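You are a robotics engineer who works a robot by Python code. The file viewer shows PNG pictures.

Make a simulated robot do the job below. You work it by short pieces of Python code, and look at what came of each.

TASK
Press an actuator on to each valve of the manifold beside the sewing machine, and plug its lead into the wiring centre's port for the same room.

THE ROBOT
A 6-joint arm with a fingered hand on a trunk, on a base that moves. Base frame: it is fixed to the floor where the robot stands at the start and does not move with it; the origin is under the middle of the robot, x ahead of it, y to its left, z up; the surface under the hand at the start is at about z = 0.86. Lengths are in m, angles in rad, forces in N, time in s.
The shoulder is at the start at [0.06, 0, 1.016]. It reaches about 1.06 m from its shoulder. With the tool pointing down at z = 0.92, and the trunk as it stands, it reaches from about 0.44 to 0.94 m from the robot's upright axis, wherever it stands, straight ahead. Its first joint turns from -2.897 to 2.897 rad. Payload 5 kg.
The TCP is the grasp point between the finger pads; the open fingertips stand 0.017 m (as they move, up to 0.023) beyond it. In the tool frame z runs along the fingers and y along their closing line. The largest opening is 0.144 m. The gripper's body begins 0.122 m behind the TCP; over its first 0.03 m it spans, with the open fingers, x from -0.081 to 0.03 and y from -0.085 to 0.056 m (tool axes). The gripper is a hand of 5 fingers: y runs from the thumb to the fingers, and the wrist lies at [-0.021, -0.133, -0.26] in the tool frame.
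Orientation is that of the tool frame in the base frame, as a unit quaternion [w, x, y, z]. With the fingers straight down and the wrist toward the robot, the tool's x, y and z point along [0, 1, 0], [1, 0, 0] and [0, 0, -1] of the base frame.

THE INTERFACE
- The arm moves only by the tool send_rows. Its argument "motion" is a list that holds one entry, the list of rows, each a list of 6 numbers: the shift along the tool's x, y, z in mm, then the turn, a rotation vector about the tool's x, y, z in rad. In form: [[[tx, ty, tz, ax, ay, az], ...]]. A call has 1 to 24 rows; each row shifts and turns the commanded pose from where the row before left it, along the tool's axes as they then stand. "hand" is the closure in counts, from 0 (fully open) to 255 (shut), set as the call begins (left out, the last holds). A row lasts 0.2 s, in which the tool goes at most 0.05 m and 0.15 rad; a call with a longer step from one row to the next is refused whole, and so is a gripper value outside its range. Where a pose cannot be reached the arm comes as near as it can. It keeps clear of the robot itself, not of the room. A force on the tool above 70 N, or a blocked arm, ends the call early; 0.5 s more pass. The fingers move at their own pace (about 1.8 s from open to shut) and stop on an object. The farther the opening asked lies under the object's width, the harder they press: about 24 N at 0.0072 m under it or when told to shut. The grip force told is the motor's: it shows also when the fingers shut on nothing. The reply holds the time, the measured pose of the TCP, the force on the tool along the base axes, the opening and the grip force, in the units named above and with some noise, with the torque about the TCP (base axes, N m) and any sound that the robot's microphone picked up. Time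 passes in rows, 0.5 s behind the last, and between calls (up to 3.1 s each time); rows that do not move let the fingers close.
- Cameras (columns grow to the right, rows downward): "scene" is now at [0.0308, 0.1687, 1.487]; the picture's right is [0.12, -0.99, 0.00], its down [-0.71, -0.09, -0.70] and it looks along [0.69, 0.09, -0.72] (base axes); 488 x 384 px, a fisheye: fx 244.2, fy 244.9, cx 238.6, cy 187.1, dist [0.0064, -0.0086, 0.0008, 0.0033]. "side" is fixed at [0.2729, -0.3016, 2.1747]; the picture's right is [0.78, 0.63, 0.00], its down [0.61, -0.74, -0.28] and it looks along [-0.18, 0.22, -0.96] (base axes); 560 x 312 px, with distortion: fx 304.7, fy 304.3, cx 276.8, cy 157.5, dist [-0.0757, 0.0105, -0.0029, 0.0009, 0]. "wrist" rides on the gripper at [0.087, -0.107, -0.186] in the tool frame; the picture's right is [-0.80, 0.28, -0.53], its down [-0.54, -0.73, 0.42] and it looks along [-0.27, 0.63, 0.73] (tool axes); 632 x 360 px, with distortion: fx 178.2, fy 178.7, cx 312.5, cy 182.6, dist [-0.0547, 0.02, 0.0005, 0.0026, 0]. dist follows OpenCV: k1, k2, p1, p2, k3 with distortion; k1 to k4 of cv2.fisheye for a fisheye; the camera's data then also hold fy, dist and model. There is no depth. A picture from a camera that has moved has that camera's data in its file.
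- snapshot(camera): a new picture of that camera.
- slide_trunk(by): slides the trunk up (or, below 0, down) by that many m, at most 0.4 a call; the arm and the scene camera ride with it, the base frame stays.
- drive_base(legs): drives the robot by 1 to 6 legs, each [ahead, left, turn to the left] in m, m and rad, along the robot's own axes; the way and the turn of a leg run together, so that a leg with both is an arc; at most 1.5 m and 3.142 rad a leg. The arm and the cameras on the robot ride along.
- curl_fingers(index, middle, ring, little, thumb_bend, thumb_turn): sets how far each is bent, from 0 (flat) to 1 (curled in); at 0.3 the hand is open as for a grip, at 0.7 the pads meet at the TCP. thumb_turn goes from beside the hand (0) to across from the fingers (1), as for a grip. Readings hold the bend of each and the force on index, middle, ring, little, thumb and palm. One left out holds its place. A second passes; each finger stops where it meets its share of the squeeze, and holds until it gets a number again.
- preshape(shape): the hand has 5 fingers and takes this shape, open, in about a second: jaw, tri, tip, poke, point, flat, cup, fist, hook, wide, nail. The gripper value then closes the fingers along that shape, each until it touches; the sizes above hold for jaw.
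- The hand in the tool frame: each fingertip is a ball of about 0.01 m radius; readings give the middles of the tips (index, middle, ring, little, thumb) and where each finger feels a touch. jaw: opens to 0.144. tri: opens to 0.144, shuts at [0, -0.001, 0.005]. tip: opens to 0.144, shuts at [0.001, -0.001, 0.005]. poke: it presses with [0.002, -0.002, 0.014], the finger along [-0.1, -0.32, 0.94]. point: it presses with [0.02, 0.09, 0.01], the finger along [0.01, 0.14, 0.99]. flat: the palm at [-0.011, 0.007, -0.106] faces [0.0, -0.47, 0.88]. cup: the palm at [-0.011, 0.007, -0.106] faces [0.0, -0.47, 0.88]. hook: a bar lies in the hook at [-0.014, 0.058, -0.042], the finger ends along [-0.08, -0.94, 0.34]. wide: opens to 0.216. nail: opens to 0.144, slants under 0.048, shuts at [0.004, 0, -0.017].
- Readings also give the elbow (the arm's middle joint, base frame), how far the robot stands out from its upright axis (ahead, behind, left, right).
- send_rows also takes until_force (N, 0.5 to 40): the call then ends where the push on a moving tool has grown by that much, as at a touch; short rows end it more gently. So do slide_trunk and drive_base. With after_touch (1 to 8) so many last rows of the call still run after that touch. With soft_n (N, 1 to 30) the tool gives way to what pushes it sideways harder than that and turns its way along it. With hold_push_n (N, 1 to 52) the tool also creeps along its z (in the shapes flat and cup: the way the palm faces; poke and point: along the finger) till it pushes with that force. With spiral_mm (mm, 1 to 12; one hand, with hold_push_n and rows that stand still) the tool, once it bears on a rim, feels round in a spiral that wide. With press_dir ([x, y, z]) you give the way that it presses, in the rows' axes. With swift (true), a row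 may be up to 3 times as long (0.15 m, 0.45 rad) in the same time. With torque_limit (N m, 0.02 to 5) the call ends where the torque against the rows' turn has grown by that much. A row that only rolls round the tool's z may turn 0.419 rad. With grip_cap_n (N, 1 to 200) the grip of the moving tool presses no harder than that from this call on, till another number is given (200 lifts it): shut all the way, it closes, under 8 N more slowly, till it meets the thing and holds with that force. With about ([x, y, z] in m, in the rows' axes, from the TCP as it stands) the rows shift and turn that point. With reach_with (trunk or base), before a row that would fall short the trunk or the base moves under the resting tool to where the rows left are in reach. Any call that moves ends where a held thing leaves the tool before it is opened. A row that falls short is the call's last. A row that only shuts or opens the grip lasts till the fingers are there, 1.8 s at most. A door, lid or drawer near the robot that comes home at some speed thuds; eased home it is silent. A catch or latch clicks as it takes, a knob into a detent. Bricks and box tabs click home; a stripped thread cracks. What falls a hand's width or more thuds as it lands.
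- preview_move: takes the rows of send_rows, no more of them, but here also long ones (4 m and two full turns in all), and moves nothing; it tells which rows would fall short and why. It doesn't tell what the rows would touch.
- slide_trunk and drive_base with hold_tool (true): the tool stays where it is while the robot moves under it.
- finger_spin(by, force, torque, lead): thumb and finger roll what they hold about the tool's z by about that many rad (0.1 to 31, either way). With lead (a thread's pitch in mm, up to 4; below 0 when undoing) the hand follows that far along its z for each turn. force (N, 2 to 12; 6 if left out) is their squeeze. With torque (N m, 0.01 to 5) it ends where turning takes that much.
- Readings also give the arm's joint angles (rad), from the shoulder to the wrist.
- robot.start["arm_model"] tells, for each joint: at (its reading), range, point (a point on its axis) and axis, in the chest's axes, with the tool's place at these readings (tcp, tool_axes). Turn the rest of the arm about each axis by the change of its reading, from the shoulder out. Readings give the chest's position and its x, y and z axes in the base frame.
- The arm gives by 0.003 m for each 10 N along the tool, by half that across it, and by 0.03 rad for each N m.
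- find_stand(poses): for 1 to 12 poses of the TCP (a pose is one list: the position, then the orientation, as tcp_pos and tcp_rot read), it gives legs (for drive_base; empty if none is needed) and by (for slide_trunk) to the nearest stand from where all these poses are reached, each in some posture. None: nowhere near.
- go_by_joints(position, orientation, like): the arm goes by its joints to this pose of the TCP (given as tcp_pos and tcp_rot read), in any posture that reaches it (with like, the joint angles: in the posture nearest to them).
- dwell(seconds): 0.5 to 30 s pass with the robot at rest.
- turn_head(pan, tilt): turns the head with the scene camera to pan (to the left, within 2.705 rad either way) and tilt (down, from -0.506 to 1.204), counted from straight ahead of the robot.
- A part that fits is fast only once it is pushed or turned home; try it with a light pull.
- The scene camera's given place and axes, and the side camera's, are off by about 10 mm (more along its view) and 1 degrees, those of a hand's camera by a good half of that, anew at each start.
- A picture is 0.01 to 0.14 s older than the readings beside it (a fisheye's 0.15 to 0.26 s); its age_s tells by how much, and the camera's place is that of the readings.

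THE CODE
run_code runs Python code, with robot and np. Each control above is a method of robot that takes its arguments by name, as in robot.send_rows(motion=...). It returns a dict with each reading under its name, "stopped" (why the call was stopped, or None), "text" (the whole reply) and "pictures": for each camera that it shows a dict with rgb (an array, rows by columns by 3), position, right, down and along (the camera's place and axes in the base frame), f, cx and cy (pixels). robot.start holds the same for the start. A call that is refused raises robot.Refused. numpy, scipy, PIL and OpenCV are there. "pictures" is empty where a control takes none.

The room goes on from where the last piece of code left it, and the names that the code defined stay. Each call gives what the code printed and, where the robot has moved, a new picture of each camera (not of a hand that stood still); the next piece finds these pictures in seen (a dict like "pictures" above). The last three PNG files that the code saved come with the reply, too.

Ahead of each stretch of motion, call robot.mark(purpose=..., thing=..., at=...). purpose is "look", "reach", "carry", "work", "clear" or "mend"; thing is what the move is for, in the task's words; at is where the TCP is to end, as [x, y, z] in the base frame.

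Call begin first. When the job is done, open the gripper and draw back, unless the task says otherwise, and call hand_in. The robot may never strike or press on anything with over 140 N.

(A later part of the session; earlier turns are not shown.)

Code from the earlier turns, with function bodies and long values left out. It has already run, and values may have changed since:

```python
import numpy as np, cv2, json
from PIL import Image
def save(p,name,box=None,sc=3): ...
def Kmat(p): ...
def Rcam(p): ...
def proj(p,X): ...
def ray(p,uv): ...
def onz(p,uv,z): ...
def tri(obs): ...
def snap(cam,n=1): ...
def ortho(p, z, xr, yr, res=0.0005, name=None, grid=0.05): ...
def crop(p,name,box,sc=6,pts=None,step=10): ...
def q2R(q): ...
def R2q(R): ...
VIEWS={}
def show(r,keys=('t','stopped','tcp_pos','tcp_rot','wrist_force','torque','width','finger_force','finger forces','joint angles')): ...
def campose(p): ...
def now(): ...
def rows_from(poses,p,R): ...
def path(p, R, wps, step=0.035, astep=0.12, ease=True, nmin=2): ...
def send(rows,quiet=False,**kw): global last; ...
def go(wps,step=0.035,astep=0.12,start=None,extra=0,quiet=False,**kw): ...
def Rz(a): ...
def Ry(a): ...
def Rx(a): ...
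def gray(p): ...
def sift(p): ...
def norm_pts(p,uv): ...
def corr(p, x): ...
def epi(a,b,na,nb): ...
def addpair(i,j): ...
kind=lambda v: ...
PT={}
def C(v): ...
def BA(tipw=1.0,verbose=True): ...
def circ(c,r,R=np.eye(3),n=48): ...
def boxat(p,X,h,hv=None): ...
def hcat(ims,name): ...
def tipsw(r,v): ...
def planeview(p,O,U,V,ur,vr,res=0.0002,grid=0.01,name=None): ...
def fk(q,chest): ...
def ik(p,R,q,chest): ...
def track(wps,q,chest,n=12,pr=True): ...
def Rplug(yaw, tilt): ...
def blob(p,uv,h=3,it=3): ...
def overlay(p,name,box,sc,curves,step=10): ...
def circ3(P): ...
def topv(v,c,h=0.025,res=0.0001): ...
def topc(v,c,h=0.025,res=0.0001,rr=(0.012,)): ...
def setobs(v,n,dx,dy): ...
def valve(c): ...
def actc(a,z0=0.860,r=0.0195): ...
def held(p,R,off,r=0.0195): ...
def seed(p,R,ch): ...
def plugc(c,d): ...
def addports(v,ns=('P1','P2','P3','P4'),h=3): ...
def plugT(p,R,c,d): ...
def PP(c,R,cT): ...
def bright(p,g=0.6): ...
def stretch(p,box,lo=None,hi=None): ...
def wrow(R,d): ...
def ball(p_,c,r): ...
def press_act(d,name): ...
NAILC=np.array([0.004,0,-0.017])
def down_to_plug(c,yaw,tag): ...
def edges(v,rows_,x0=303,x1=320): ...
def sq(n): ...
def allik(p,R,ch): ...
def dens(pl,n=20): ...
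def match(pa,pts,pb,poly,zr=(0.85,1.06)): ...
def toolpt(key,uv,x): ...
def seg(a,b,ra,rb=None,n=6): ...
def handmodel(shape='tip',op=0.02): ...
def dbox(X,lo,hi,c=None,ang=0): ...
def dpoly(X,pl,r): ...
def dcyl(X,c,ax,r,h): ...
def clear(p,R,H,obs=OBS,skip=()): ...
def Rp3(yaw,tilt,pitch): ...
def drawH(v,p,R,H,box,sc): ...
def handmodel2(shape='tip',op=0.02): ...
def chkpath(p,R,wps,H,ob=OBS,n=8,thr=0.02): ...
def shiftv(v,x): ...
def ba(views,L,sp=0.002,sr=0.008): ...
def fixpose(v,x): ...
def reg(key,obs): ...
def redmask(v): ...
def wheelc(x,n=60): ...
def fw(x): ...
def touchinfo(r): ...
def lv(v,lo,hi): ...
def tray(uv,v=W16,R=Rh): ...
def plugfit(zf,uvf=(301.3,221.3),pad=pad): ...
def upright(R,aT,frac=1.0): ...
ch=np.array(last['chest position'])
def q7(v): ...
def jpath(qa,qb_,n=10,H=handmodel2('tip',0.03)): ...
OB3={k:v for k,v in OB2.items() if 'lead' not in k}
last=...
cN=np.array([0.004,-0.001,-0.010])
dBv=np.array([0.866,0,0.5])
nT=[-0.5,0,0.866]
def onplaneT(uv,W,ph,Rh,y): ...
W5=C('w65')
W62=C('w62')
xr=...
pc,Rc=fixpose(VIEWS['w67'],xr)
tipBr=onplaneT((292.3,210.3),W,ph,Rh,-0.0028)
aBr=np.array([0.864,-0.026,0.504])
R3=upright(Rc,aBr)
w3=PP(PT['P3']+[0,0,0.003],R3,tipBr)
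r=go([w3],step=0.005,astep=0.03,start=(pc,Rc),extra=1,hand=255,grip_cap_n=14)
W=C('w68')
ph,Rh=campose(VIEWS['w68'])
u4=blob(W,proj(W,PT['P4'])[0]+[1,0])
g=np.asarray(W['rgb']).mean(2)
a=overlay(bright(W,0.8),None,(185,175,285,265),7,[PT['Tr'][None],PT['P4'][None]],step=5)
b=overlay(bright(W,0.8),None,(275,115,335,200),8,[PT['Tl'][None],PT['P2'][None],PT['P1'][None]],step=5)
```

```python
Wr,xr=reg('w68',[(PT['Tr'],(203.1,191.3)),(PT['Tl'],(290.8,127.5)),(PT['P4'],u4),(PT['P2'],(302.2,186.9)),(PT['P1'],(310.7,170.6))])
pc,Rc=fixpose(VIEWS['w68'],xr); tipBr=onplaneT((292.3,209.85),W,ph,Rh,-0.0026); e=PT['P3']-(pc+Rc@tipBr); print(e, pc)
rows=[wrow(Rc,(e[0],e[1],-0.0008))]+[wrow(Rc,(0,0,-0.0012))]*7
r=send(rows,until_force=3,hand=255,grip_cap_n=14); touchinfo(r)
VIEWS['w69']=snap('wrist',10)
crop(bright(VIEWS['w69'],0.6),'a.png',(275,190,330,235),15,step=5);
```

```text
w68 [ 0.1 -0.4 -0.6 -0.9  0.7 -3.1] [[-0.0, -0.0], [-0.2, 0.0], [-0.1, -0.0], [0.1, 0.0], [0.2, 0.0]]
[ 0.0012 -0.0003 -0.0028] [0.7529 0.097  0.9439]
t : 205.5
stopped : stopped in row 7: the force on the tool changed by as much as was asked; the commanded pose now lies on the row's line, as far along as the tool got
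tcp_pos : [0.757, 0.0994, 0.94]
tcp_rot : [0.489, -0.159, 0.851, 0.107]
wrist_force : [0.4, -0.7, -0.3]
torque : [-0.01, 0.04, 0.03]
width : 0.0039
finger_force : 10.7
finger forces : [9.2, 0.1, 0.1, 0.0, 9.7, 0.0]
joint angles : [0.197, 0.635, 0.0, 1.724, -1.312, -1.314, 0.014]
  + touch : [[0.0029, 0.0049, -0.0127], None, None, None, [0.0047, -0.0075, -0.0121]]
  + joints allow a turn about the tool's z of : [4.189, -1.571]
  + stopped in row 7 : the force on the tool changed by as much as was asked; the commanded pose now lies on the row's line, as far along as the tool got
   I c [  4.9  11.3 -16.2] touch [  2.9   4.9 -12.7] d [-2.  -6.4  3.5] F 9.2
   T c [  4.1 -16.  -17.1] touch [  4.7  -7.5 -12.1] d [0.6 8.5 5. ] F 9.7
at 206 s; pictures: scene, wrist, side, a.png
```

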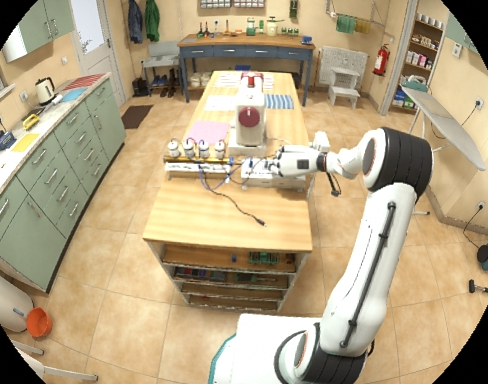

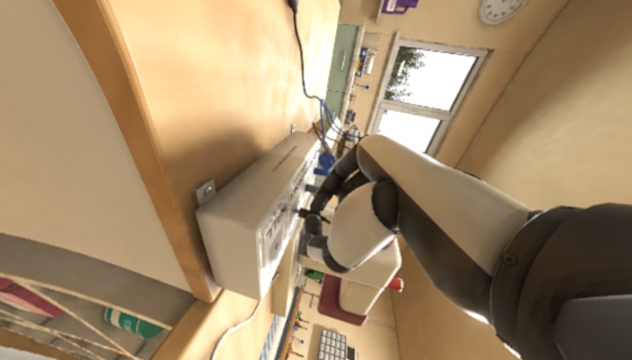

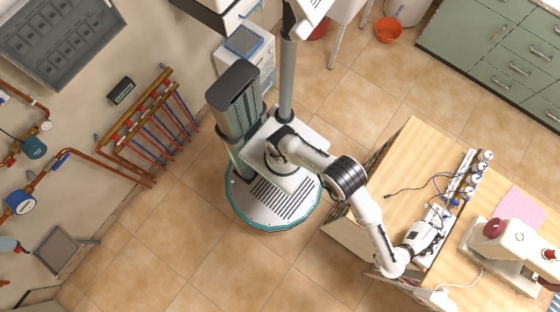

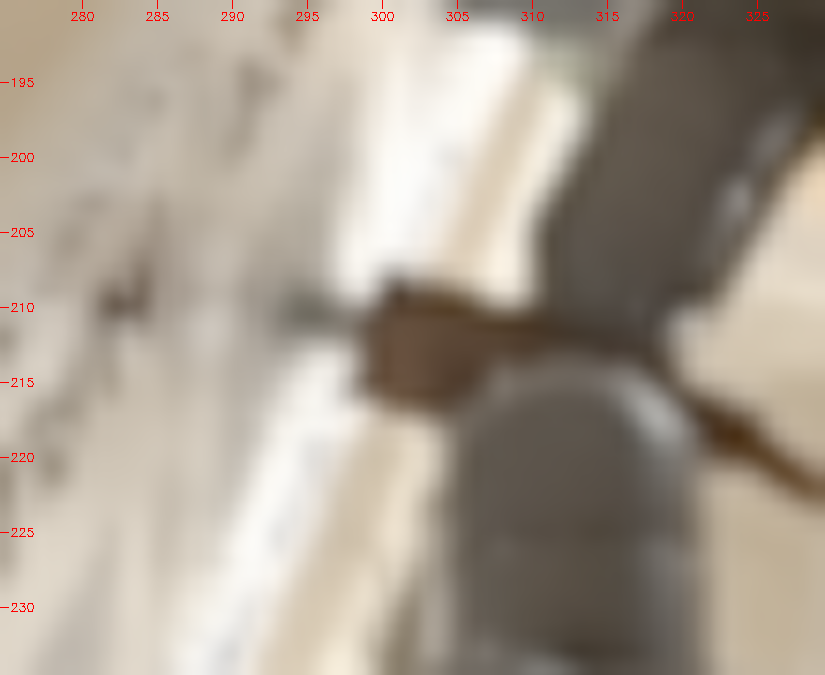

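```python
VIEWS['w69']=snap('wrist',32); W=C('w69'); ph,Rh=campose(VIEWS['w69'])
u4=blob(W,proj(W,PT['P4'])[0]+[1,0]); print(u4,proj(W,PT['P4']),proj(W,PT['Tr']),proj(W,PT['Tl']),proj(W,PT['P2']),proj(W,PT['P1']),proj(W,PT['P3']))
g=np.asarray(W['rgb']).mean(2); print(g[205:217,288:303].round().astype(int))
a=overlay(bright(W,0.8),None,(190,175,290,265),7,[PT['Tr'][None],PT['P4'][None]],step=5); b=overlay(bright(W,0.8),None,(275,115,335,200),8,[PT['Tl'][None],PT['P2'][None],PT['P1'][None]],step=5); hcat([a,b],'a.png')
hcat([crop(lv(VIEWS[k],40,190),None,(284,200,308,222),30,step=2) for k in ('w68','w69')],'b.png')
```

```text
(275.9, 245.81) [[275.1856 246.5659]] [[207.0615 191.7933]] [[292.8811 127.9242]] [[304.8479 187.4834]] [[313.0697 171.1627]] [[293.1167 210.826 ]]
[[136 145 147 142 135 131 132 130 142 183 224 237 247 246 235]
 [141 150 150 138 127 126 128 130 144 190 233 241 242 237 228]
 [142 153 149 133 123 120 120 126 144 190 234 234 207 190 196]
 [139 149 142 122 116 113 105 111 132 178 220 209 144 106 122]
 [134 143 133 113 109 103  86  85 101 141 179 167  92  40  52]
 [146 153 138 116 106  90  72  63  70  93 109  94  51  31  32]
 [161 163 146 123 110  89  74  68  69  77  74  53  38  37  37]
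 [164 165 146 129 119 104 101 107 110 104  84  51  38  40  39]
 [160 158 141 132 129 125 136 161 176 165 122  62  38  40  38]
 [155 152 139 136 138 148 170 201 219 200 140  67  38  40  39]
 [157 152 140 140 147 168 199 223 229 195 125  61  41  41  40]
 [163 156 144 145 158 184 216 236 233 198 147 103  69  51  44]]
at 206 s; pictures: a.png, b.png
```

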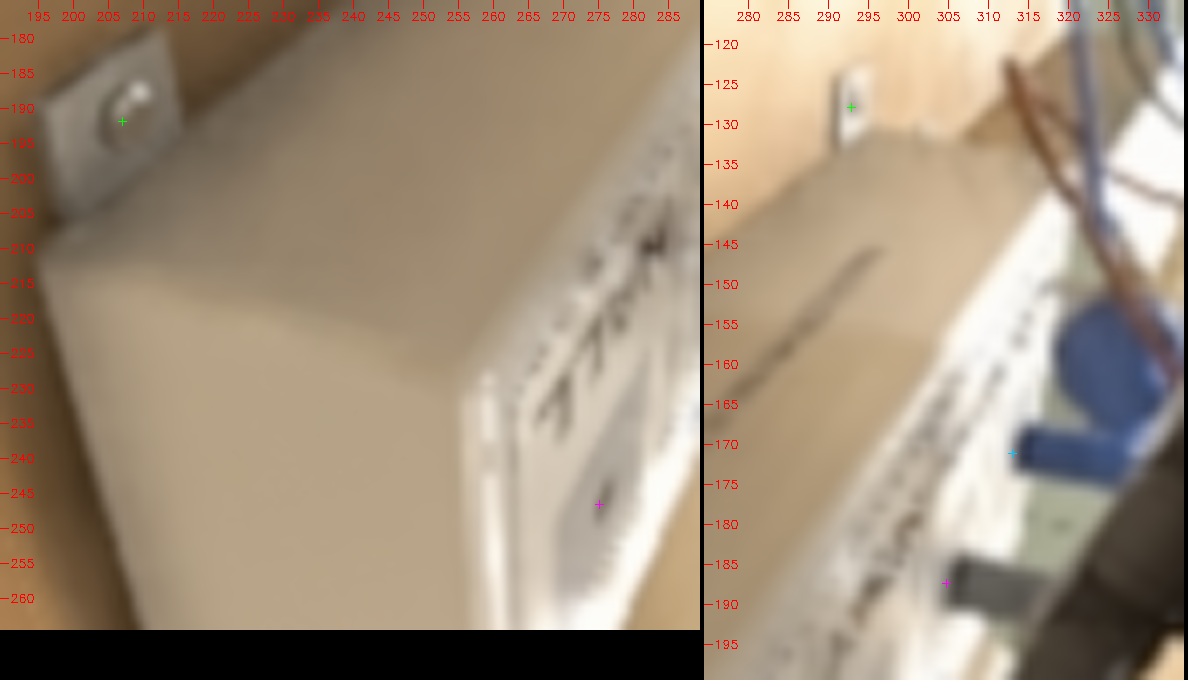

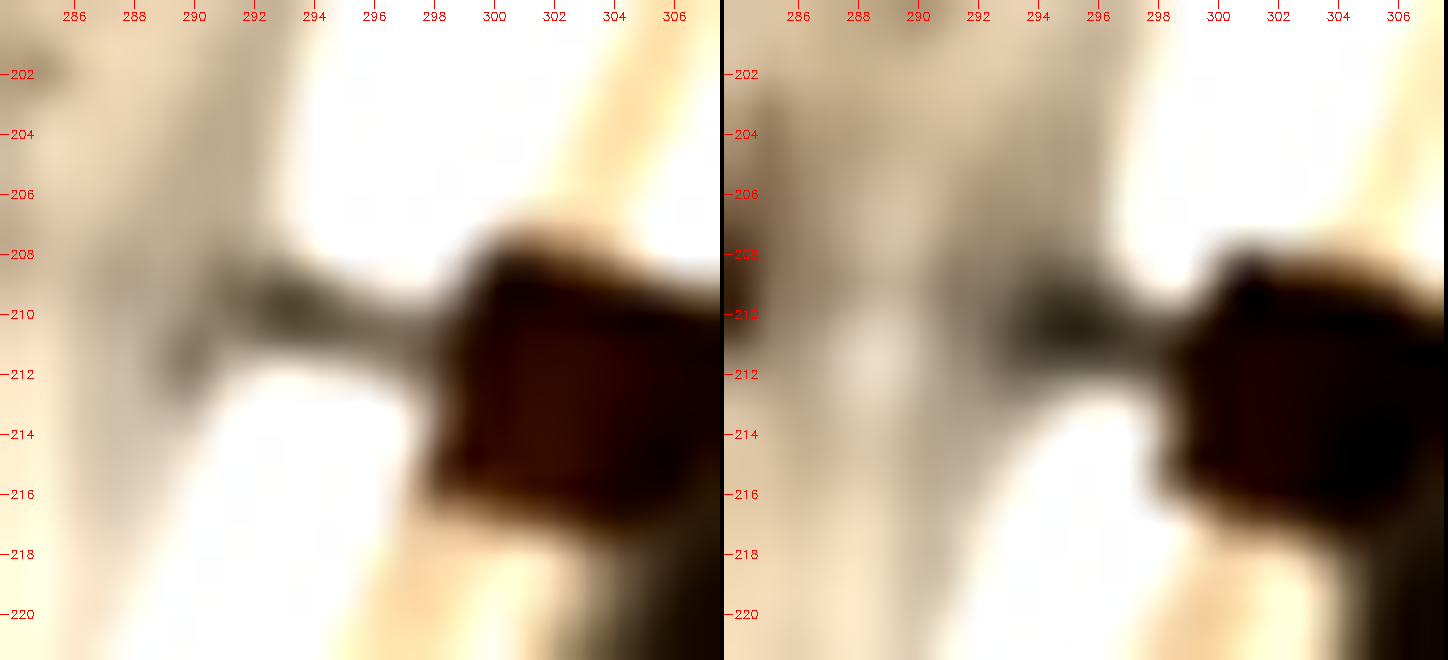

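```python
r=send([wrow(Rh,(0,0,-0.0012))]*3+[[0.]*6]*4,hand=255,grip_cap_n=14); touchinfo(r)
VIEWS['w70']=snap('wrist',24); W=C('w70')
print(blob(W,proj(W,PT['P4'])[0]+[1,0]))
hcat([crop(lv(VIEWS[k],20,190),None,(284,200,328,226),20,step=2) for k in ('w69','w70')],'b.png')
```

```text
t : 207.0
stopped : None
tcp_pos : [0.7565, 0.0979, 0.9378]
tcp_rot : [0.489, -0.159, 0.851, 0.107]
wrist_force : [-0.5, -0.5, 4.9]
torque : [-0.03, 0.07, 0.0]
width : 0.0035
finger_force : 14.2
finger forces : [11.9, 0.0, 0.0, 0.0, 11.4, 0.0]
joint angles : [0.199, 0.641, 0.0, 1.723, -1.312, -1.314, 0.01]
  + mean force : [-0.5, -0.4, 4.61]
  + touch : [[0.0027, 0.0043, -0.0118], None, None, None, [0.0042, -0.0075, -0.0112]]
  + joints allow a turn about the tool's z of : [4.189, -1.571]
   I c [  4.9  11.3 -16.2] touch [  2.7   4.3 -11.8] d [-2.2 -7.   4.4] F 11.9
   T c [  4.  -14.8 -17.6] touch [  4.2  -7.5 -11.2] d [0.2 7.3 6.4] F 11.4
(277.0, 245.84)
at 207 s; pictures: scene, wrist, side, b.png
```

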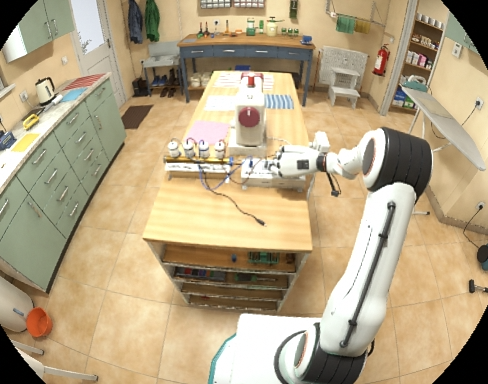

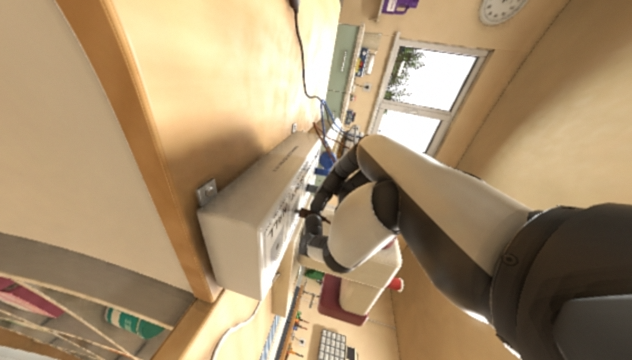

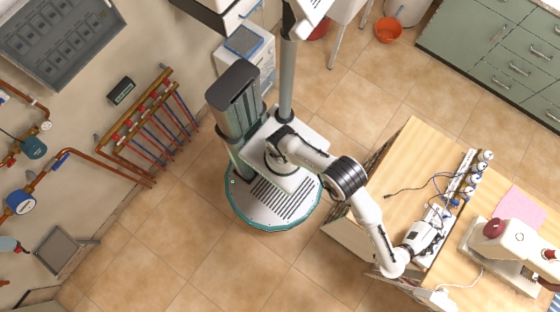

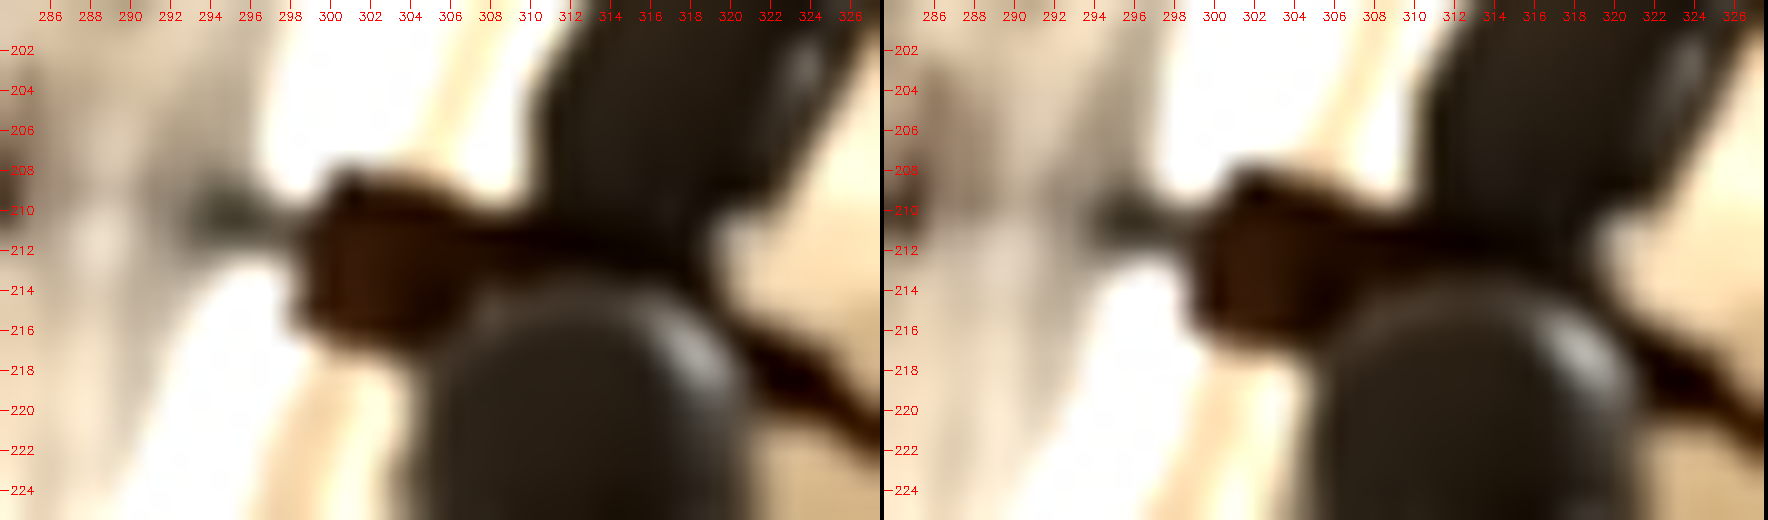

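```python
ims=[]
for k in ('w27','w28','w29','w30','w31','w68','w69','w70'):
    im=crop(lv(VIEWS[k],10,170),None,(286,200,316,222),14,step=2); cv2.putText(im,k+' %.4f'%campose(VIEWS[k])[0][2],(100,300),0,0.7,(255,0,0),2); ims.append(im)
Image.fromarray(np.concatenate([np.concatenate(ims[:4],1),np.concatenate(ims[4:],1)],0)).save('a.png')
```

```text
at 207 s; pictures: a.png
```

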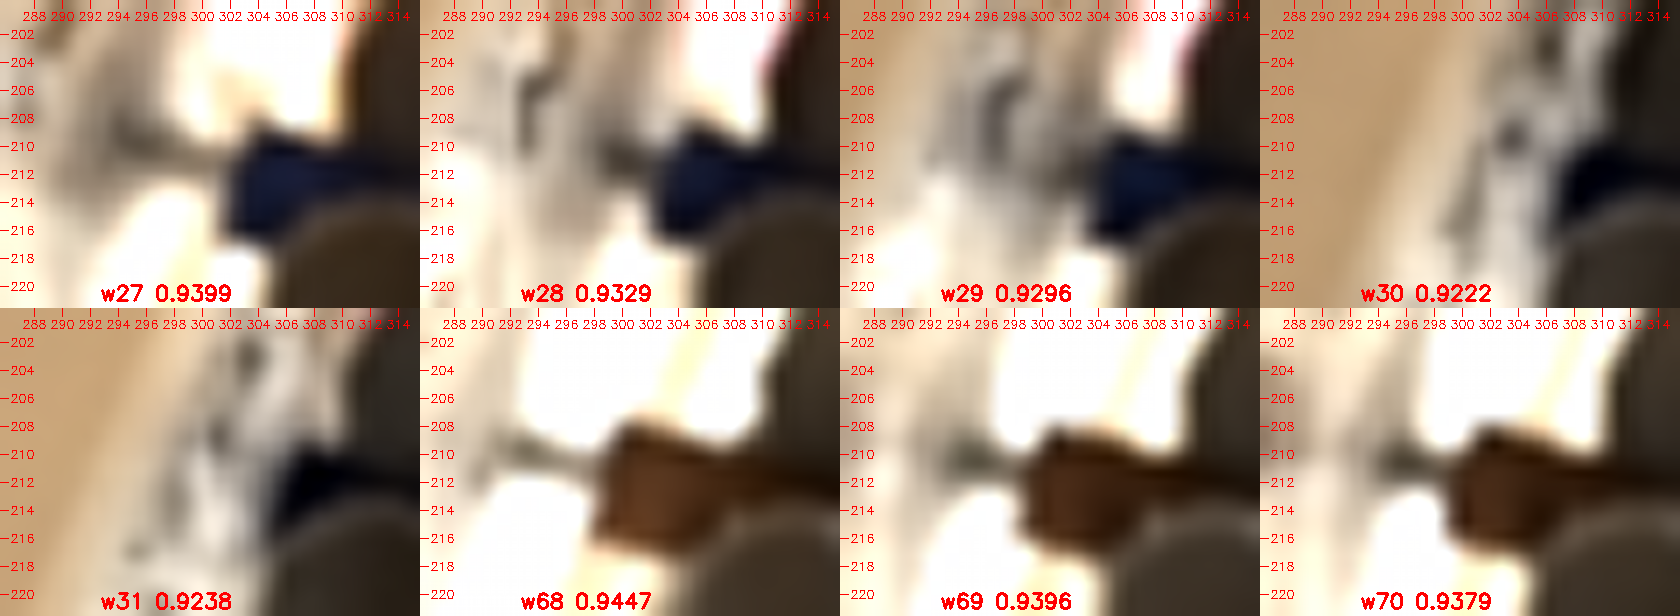

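```python
ph,Rh=campose(VIEWS['w70'])
print(np.array(r['tcp_pos'])+q2R(r['tcp_rot'])@tipBr-PT['P3'], ph+Rh@tipBr-PT['P3'])
rows=[wrow(Rh,(-0.0005,-0.0005,-0.0005))]+[wrow(Rh,(0,0,-0.001))]*9
r=send(rows,until_force=8,hand=255,grip_cap_n=16); touchinfo(r)
VIEWS['w71']=snap('wrist',16)
hcat([crop(lv(VIEWS[k],20,190),None,(284,200,328,226),20,step=2) for k in ('w70','w71')],'b.png')
```

```text
[ 0.0025  0.0012 -0.0033] [ 0.0006  0.001  -0.0032]
t : 209.2
stopped : None
tcp_pos : [0.7559, 0.0988, 0.9312]
tcp_rot : [0.49, -0.159, 0.85, 0.107]
wrist_force : [-0.3, -0.4, 10.4]
torque : [-0.01, 0.1, -0.01]
width : 0.0036
finger_force : 16.0
finger forces : [16.1, 0.0, 0.1, 0.1, 15.0, 0.0]
joint angles : [0.199, 0.653, 0.0, 1.723, -1.306, -1.314, -0.007]
  + touch : [[0.0037, 0.0044, -0.0106], None, None, None, [0.0037, -0.007, -0.0099]]
  + joints allow a turn about the tool's z of : [4.189, -1.571]
  + heard : snap
   I c [  4.9  11.3 -16.2] touch [  3.7   4.4 -10.6] d [-1.2 -6.9  5.6] F 16.1
   T c [  3.5 -15.  -18.1] touch [ 3.7 -7.  -9.9] d [0.2 8.  8.2] F 15.0
at 209 s; pictures: scene, wrist, side, b.png
```

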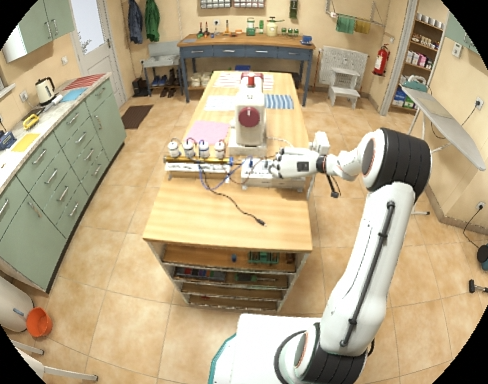

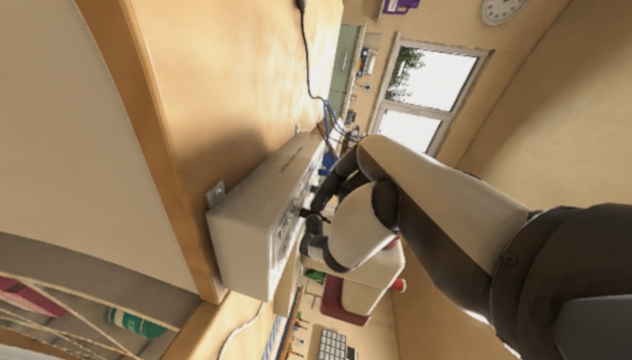

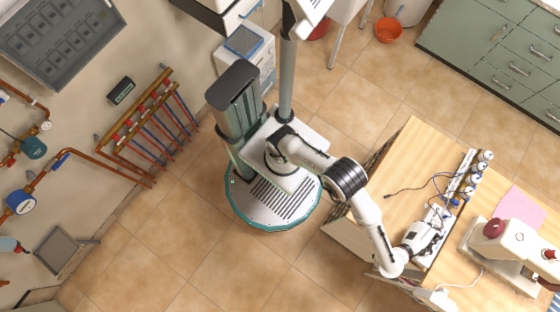

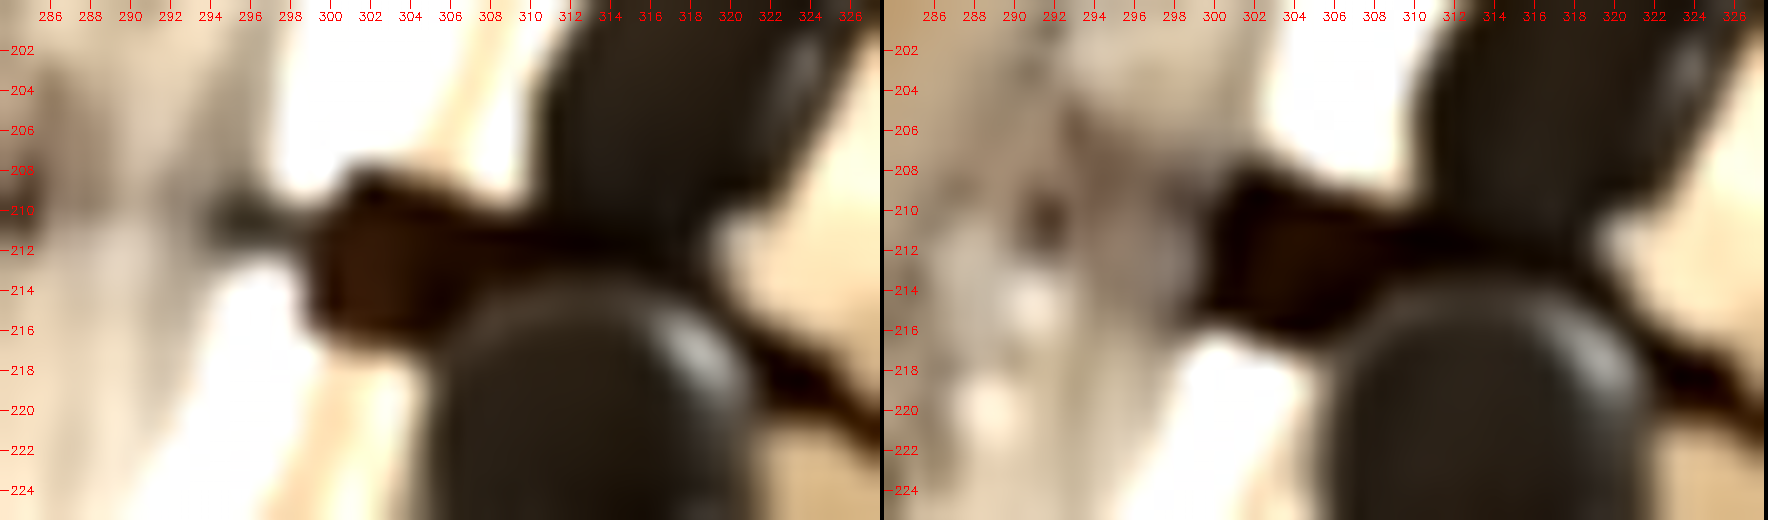

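```python
r=send([wrow(Rh,(0,0,0.003))]*3+[[0.]*6]*3); touchinfo(r)
VIEWS['w72']=snap('wrist',8)
hcat([crop(lv(VIEWS[k],20,190),None,(284,200,328,226),20,step=2) for k in ('w71','w72')],'b.png')
ph,Rh=campose(VIEWS['w72'])
BK=np.array([0.512,0.152,0.8675]); Rk=Rplug(145,-30); dk=Rk@dBv
wgk=PP(BK-0.004*dk,Rk,cN); whk=(wgk[0]+[0,0,0.026],Rk)
zt_=Rh[:,2]
wps=[(ph-0.022*np.array([zt_[0],zt_[1],0])/np.hypot(zt_[0],zt_[1])+[0,0,0.012],Rh),(ph+[-0.075,-0.02,0.05],Rplug(116,48)),PP((0.57,0.12,0.965),Rplug(135,0),NAILC),whk]
OB3['brplug']=lambda X_:dcyl(X_,(0.7453,0.0911,0.935),(0,0,1),0.007,0.02)
chkpath(ph,Rh,wps,handmodel2('nail',0.026),OB3,thr=0.03); track(wps+[wgk],np.array(last['joint angles']),ch);
```

```text
t : 210.5
stopped : None
tcp_pos : [0.755, 0.097, 0.9337]
tcp_rot : [0.489, -0.16, 0.851, 0.108]
wrist_force : [0.0, -0.6, -6.7]
torque : [-0.03, -0.08, 0.05]
width : 0.0025
finger_force : 16.1
finger forces : [13.2, 0.1, 0.0, 0.0, 14.1, 0.0]
joint angles : [0.199, 0.646, 0.0, 1.724, -1.307, -1.316, -0.002]
  + mean force : [0.12, -0.66, -5.2]
  + touch : [[0.004, 0.0037, -0.0114], None, None, None, [0.0063, -0.0083, -0.0097]]
  + joints allow a turn about the tool's z of : [4.189, -1.571]
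   I c [  5.    9.9 -14.8] touch [  4.    3.7 -11.4] d [-1.  -6.2  3.4] F 13.2
   T c [  5.1 -15.7 -16.2] touch [ 6.3 -8.3 -9.7] d [1.2 7.4 6.5] F 14.1
[0.735 0.088 0.946] {'wc': (15, 'itip', np.float64(0.12)), 'gplug': (23, 'index', np.float64(0.12)), 'brplug': (6, 'ttip', np.float64(0.12))}
[0.68  0.076 0.984] {'brplug': (23, 'ttip', np.float64(0.12))}
[0.573 0.123 0.948] {}
[0.513 0.155 0.883] {'table': (28, 'itip', np.float64(1.0))}
[0.7349 0.0878 0.9459] [ 0.23  0.58  1.8  -1.31 -1.34 -0.01] sv 0.114 min 0.112 err 0.0000 
[0.6801 0.0764 0.9839] [ 0.23  0.42  1.81 -1.6  -1.38  0.34] sv 0.114 min 0.114 err 0.0000 
[0.5728 0.1228 0.948 ] [-0.07  0.61  1.41 -2.05 -1.91  1.36] sv 0.092 min 0.092 err 0.0000 
[0.5126 0.1546 0.8828] [-0.3   0.91  1.2  -2.08 -2.27  1.87] sv 0.072 min 0.072 err 0.0000 
[0.5126 0.1546 0.8568] [-0.3   0.95  1.2  -2.12 -2.21  1.82] sv 0.074 min 0.072 err 0.0000
at 211 s; pictures: scene, wrist, side, b.png
```

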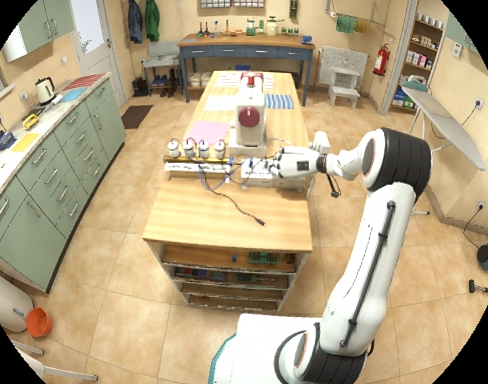

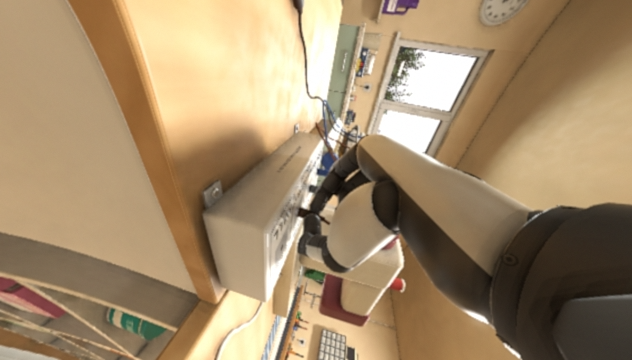

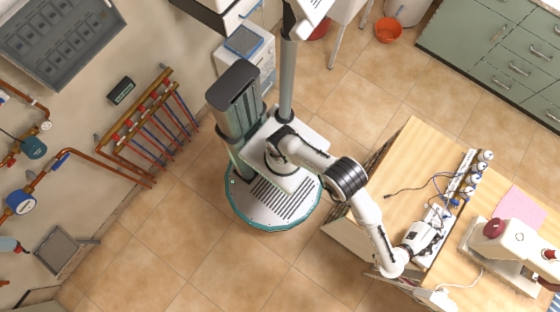

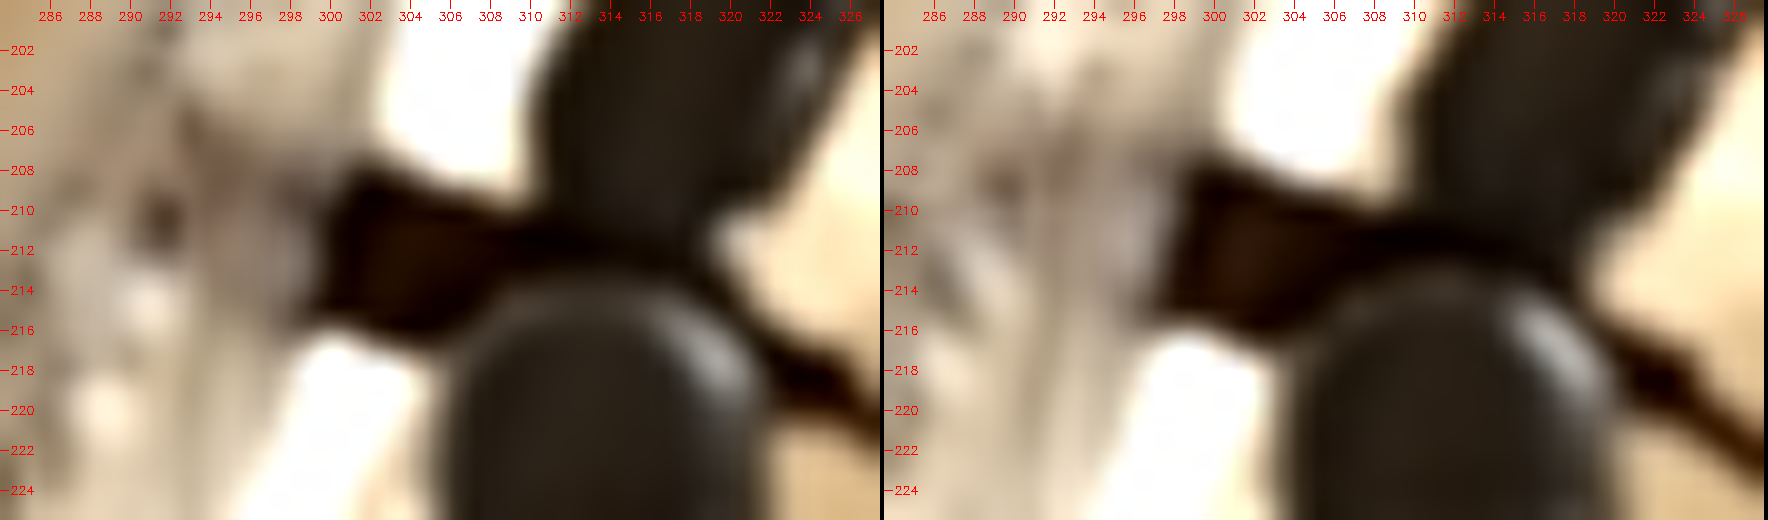

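```python
robot.mark(purpose='clear',thing='brown STUDY plug',at=[float(x) for x in wps[1][0].round(3)])
st=(ph+[0,0,0.003],Rh)
rows=[[0.]*6]*2+path(st[0],st[1],wps[:2],step=0.018,astep=0.1,ease=False)
r=send(rows,hand=210,grip_cap_n=200,quiet=True); print(r['stopped'],r['tcp_pos'],r['wrist_force'])
VIEWS['w73']=snap('wrist',2)
if not r['stopped']:
    robot.mark(purpose='reach',thing='black HALL plug',at=[float(x) for x in wgk[0].round(3)])
    r=go(wps[2:],step=0.025,astep=0.12,start=wps[1],extra=1)
VIEWS['w74']=snap('wrist',10); W=C('w74'); ph,Rh=campose(VIEWS['w74'])
a=overlay(bright(W,0.7),None,(270,185,345,250),11,plugc(BK,dk),step=5); b=crop(bright(W,0.7),None,(270,185,345,250),11,step=5); hcat([a,b],'a.png'); print(ph,whk[0])
crop(bright(VIEWS['w73'],0.8),'b.png',(200,100,400,300),4,step=20);
```

```text
None [0.679, 0.0778, 0.9819] [-0.5, -0.6, -0.2]
t : 218.5
stopped : None
tcp_pos : [0.5123, 0.1554, 0.8807]
tcp_rot : [-0.232, -0.447, 0.855, -0.121]
wrist_force : [0.2, -0.6, -0.4]
torque : [0.04, -0.03, 0.0]
width : 0.0261
finger_force : 0.1
finger forces : [0.1, 0.0, 0.0, 0.0, 0.1, 0.1]
joint angles : [-0.302, 0.913, 0.0, 1.196, -2.079, -2.276, 1.878]
  + joints allow a turn about the tool's z of : [1.571, -0.524]
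[0.5116 0.1553 0.8819] [0.5126 0.1546 0.8828]
at 218 s; pictures: scene, wrist, side, a.png, b.png
```

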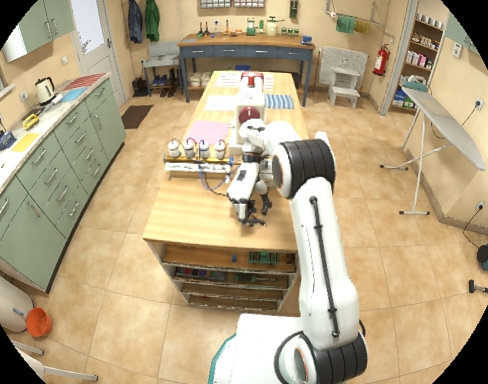

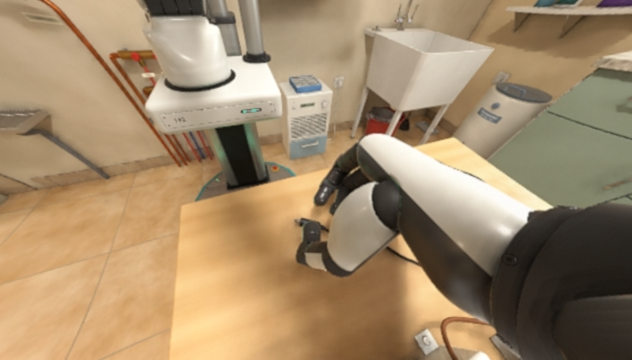

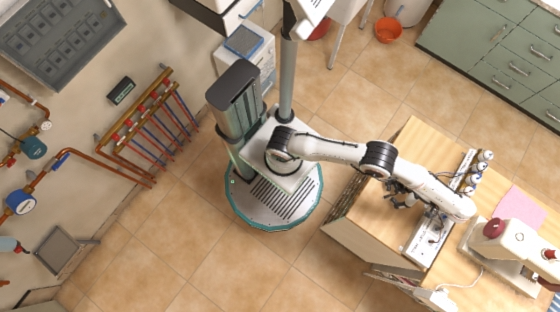

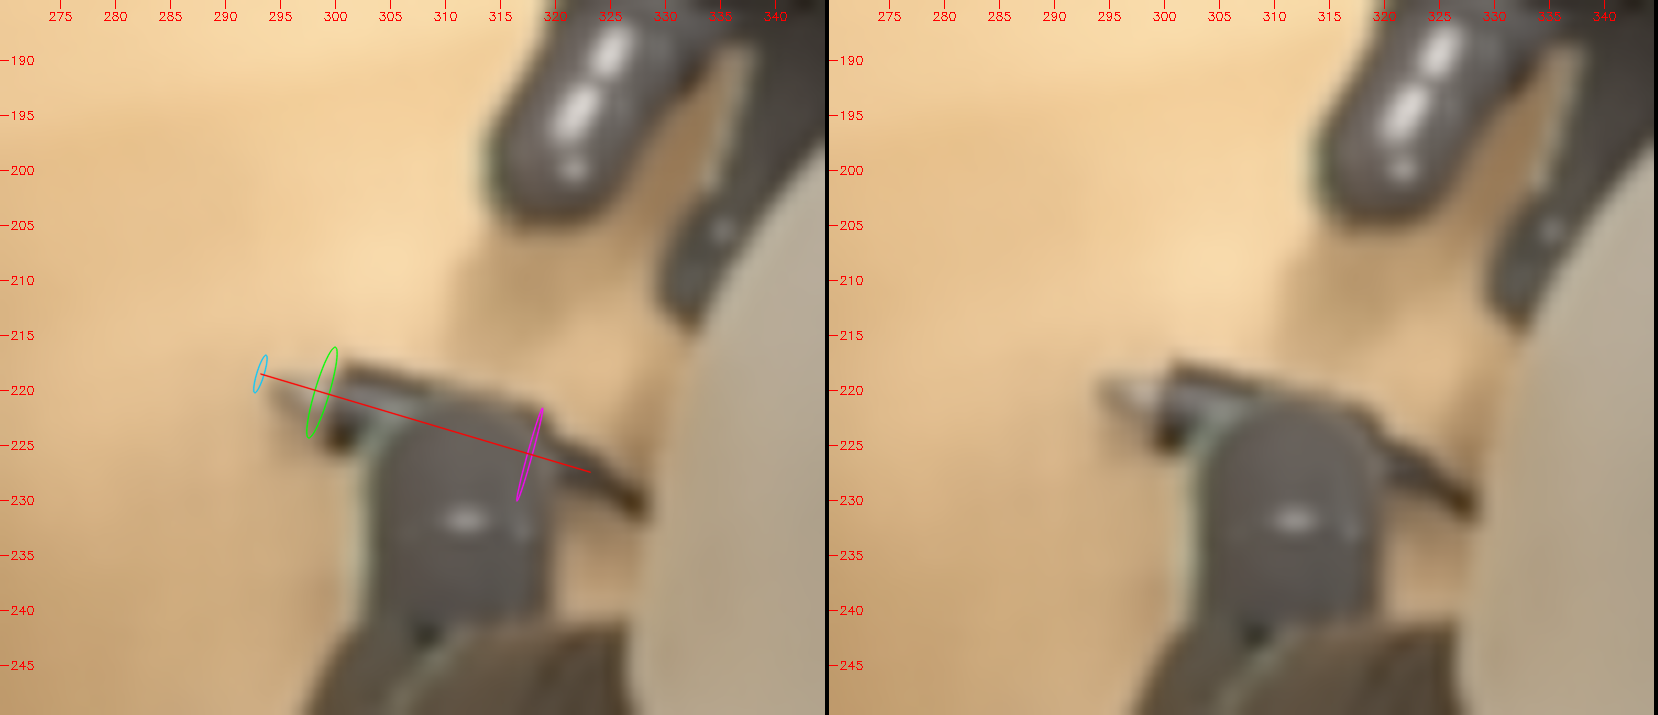

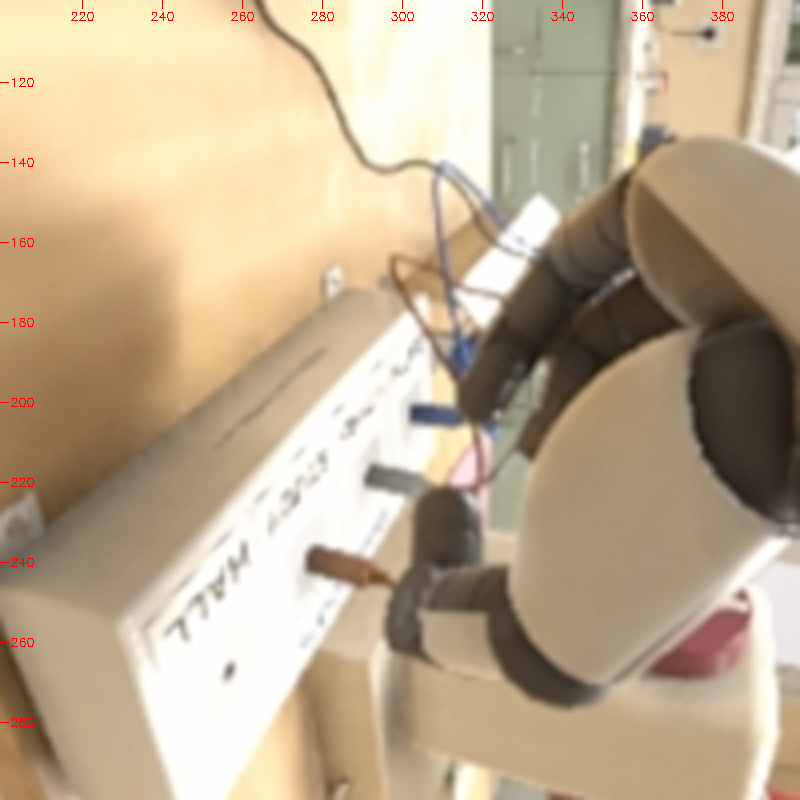

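```python
Fk=onz(W,(300.0,221.3),0.8675); e=Fk-(BK+0.014*dk)+(whk[0]-ph)*[1,1,0]; print(e)
rows=[wrow(Rh,(e[0]/2,e[1]/2,-0.005))]*2+[wrow(Rh,(0,0,-0.005))]*2+[wrow(Rh,(0,0,-0.002))]*6
r=send(rows,until_force=3,quiet=True); print(r['stopped'],r['tcp_pos'],r['wrist_force'],r['finger forces']); touchinfo(r)
VIEWS['w75']=snap('wrist',4)
if r['stopped']:
    r=send([[0.]*6]*2,hold_push_n=3,press_dir=nT,quiet=True); print(r['tcp_pos'],r['wrist_force'],r['finger forces']); touchinfo(r)
    r=send([[0.]*6]*4,hand=255,grip_cap_n=5,hold_push_n=3,press_dir=nT); touchinfo(r)
VIEWS['w76']=snap('wrist',6)
hcat([crop(bright(VIEWS[k],0.7),None,(280,185,345,240),12,step=5) for k in ('w75','w76')],'a.png')
```

```text
[0.0032 0.0005 0.    ]
stopped in row 9: the force on the tool changed by as much as was asked; the commanded pose now lies on the row's line, as far along as the tool got [0.5157, 0.1565, 0.855] [0.1, -0.1, 1.1] [0.0, 0.0, 0.0, 0.0, 0.6, 0.0]
   T c [  2.2 -23.6 -18. ] touch [ -2.7 -23.2  -6.9] d [-4.9  0.4 11.1] F 0.6
[0.5147, 0.156, 0.855] [0.5, 0.2, 4.1] [1.6, 0.0, 0.0, 0.0, 1.9, 0.0]
   I c [  3.   23.2 -16.1] touch [-3.2 15.4 -7.2] d [-6.2 -7.8  8.9] F 1.6
   T c [  3.4 -23.6 -19.3] touch [ -4.6 -26.6  -7.8] d [-8.  -3.  11.5] F 1.9
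t : 223.0
stopped : None
tcp_pos : [0.515, 0.156, 0.8549]
tcp_rot : [-0.231, -0.446, 0.856, -0.121]
wrist_force : [1.2, -0.1, 1.9]
torque : [0.02, -0.06, -0.01]
width : 0.0077
finger_force : 4.8
finger forces : [1.4, 0.0, 0.1, 0.0, 3.9, 0.0]
joint angles : [-0.302, 0.963, 0.0, 1.173, -2.11, -2.229, 1.841]
  + mean force : [0.0, -0.2, 3.21]
  + touch : [[0.0031, 0.0041, -0.0134], None, None, None, [-0.001, -0.0157, -0.0108]]
  + joints allow a turn about the tool's z of : [1.571, -0.524]
   I c [  5.   11.7 -16.2] touch [  3.1   4.1 -13.4] d [-1.9 -7.6  2.8] F 1.4
   T c [  3.3 -17.2 -18.2] touch [ -1.  -15.7 -10.8] d [-4.3  1.5  7.4] F 3.9
at 223 s; pictures: scene, wrist, side, a.png
```

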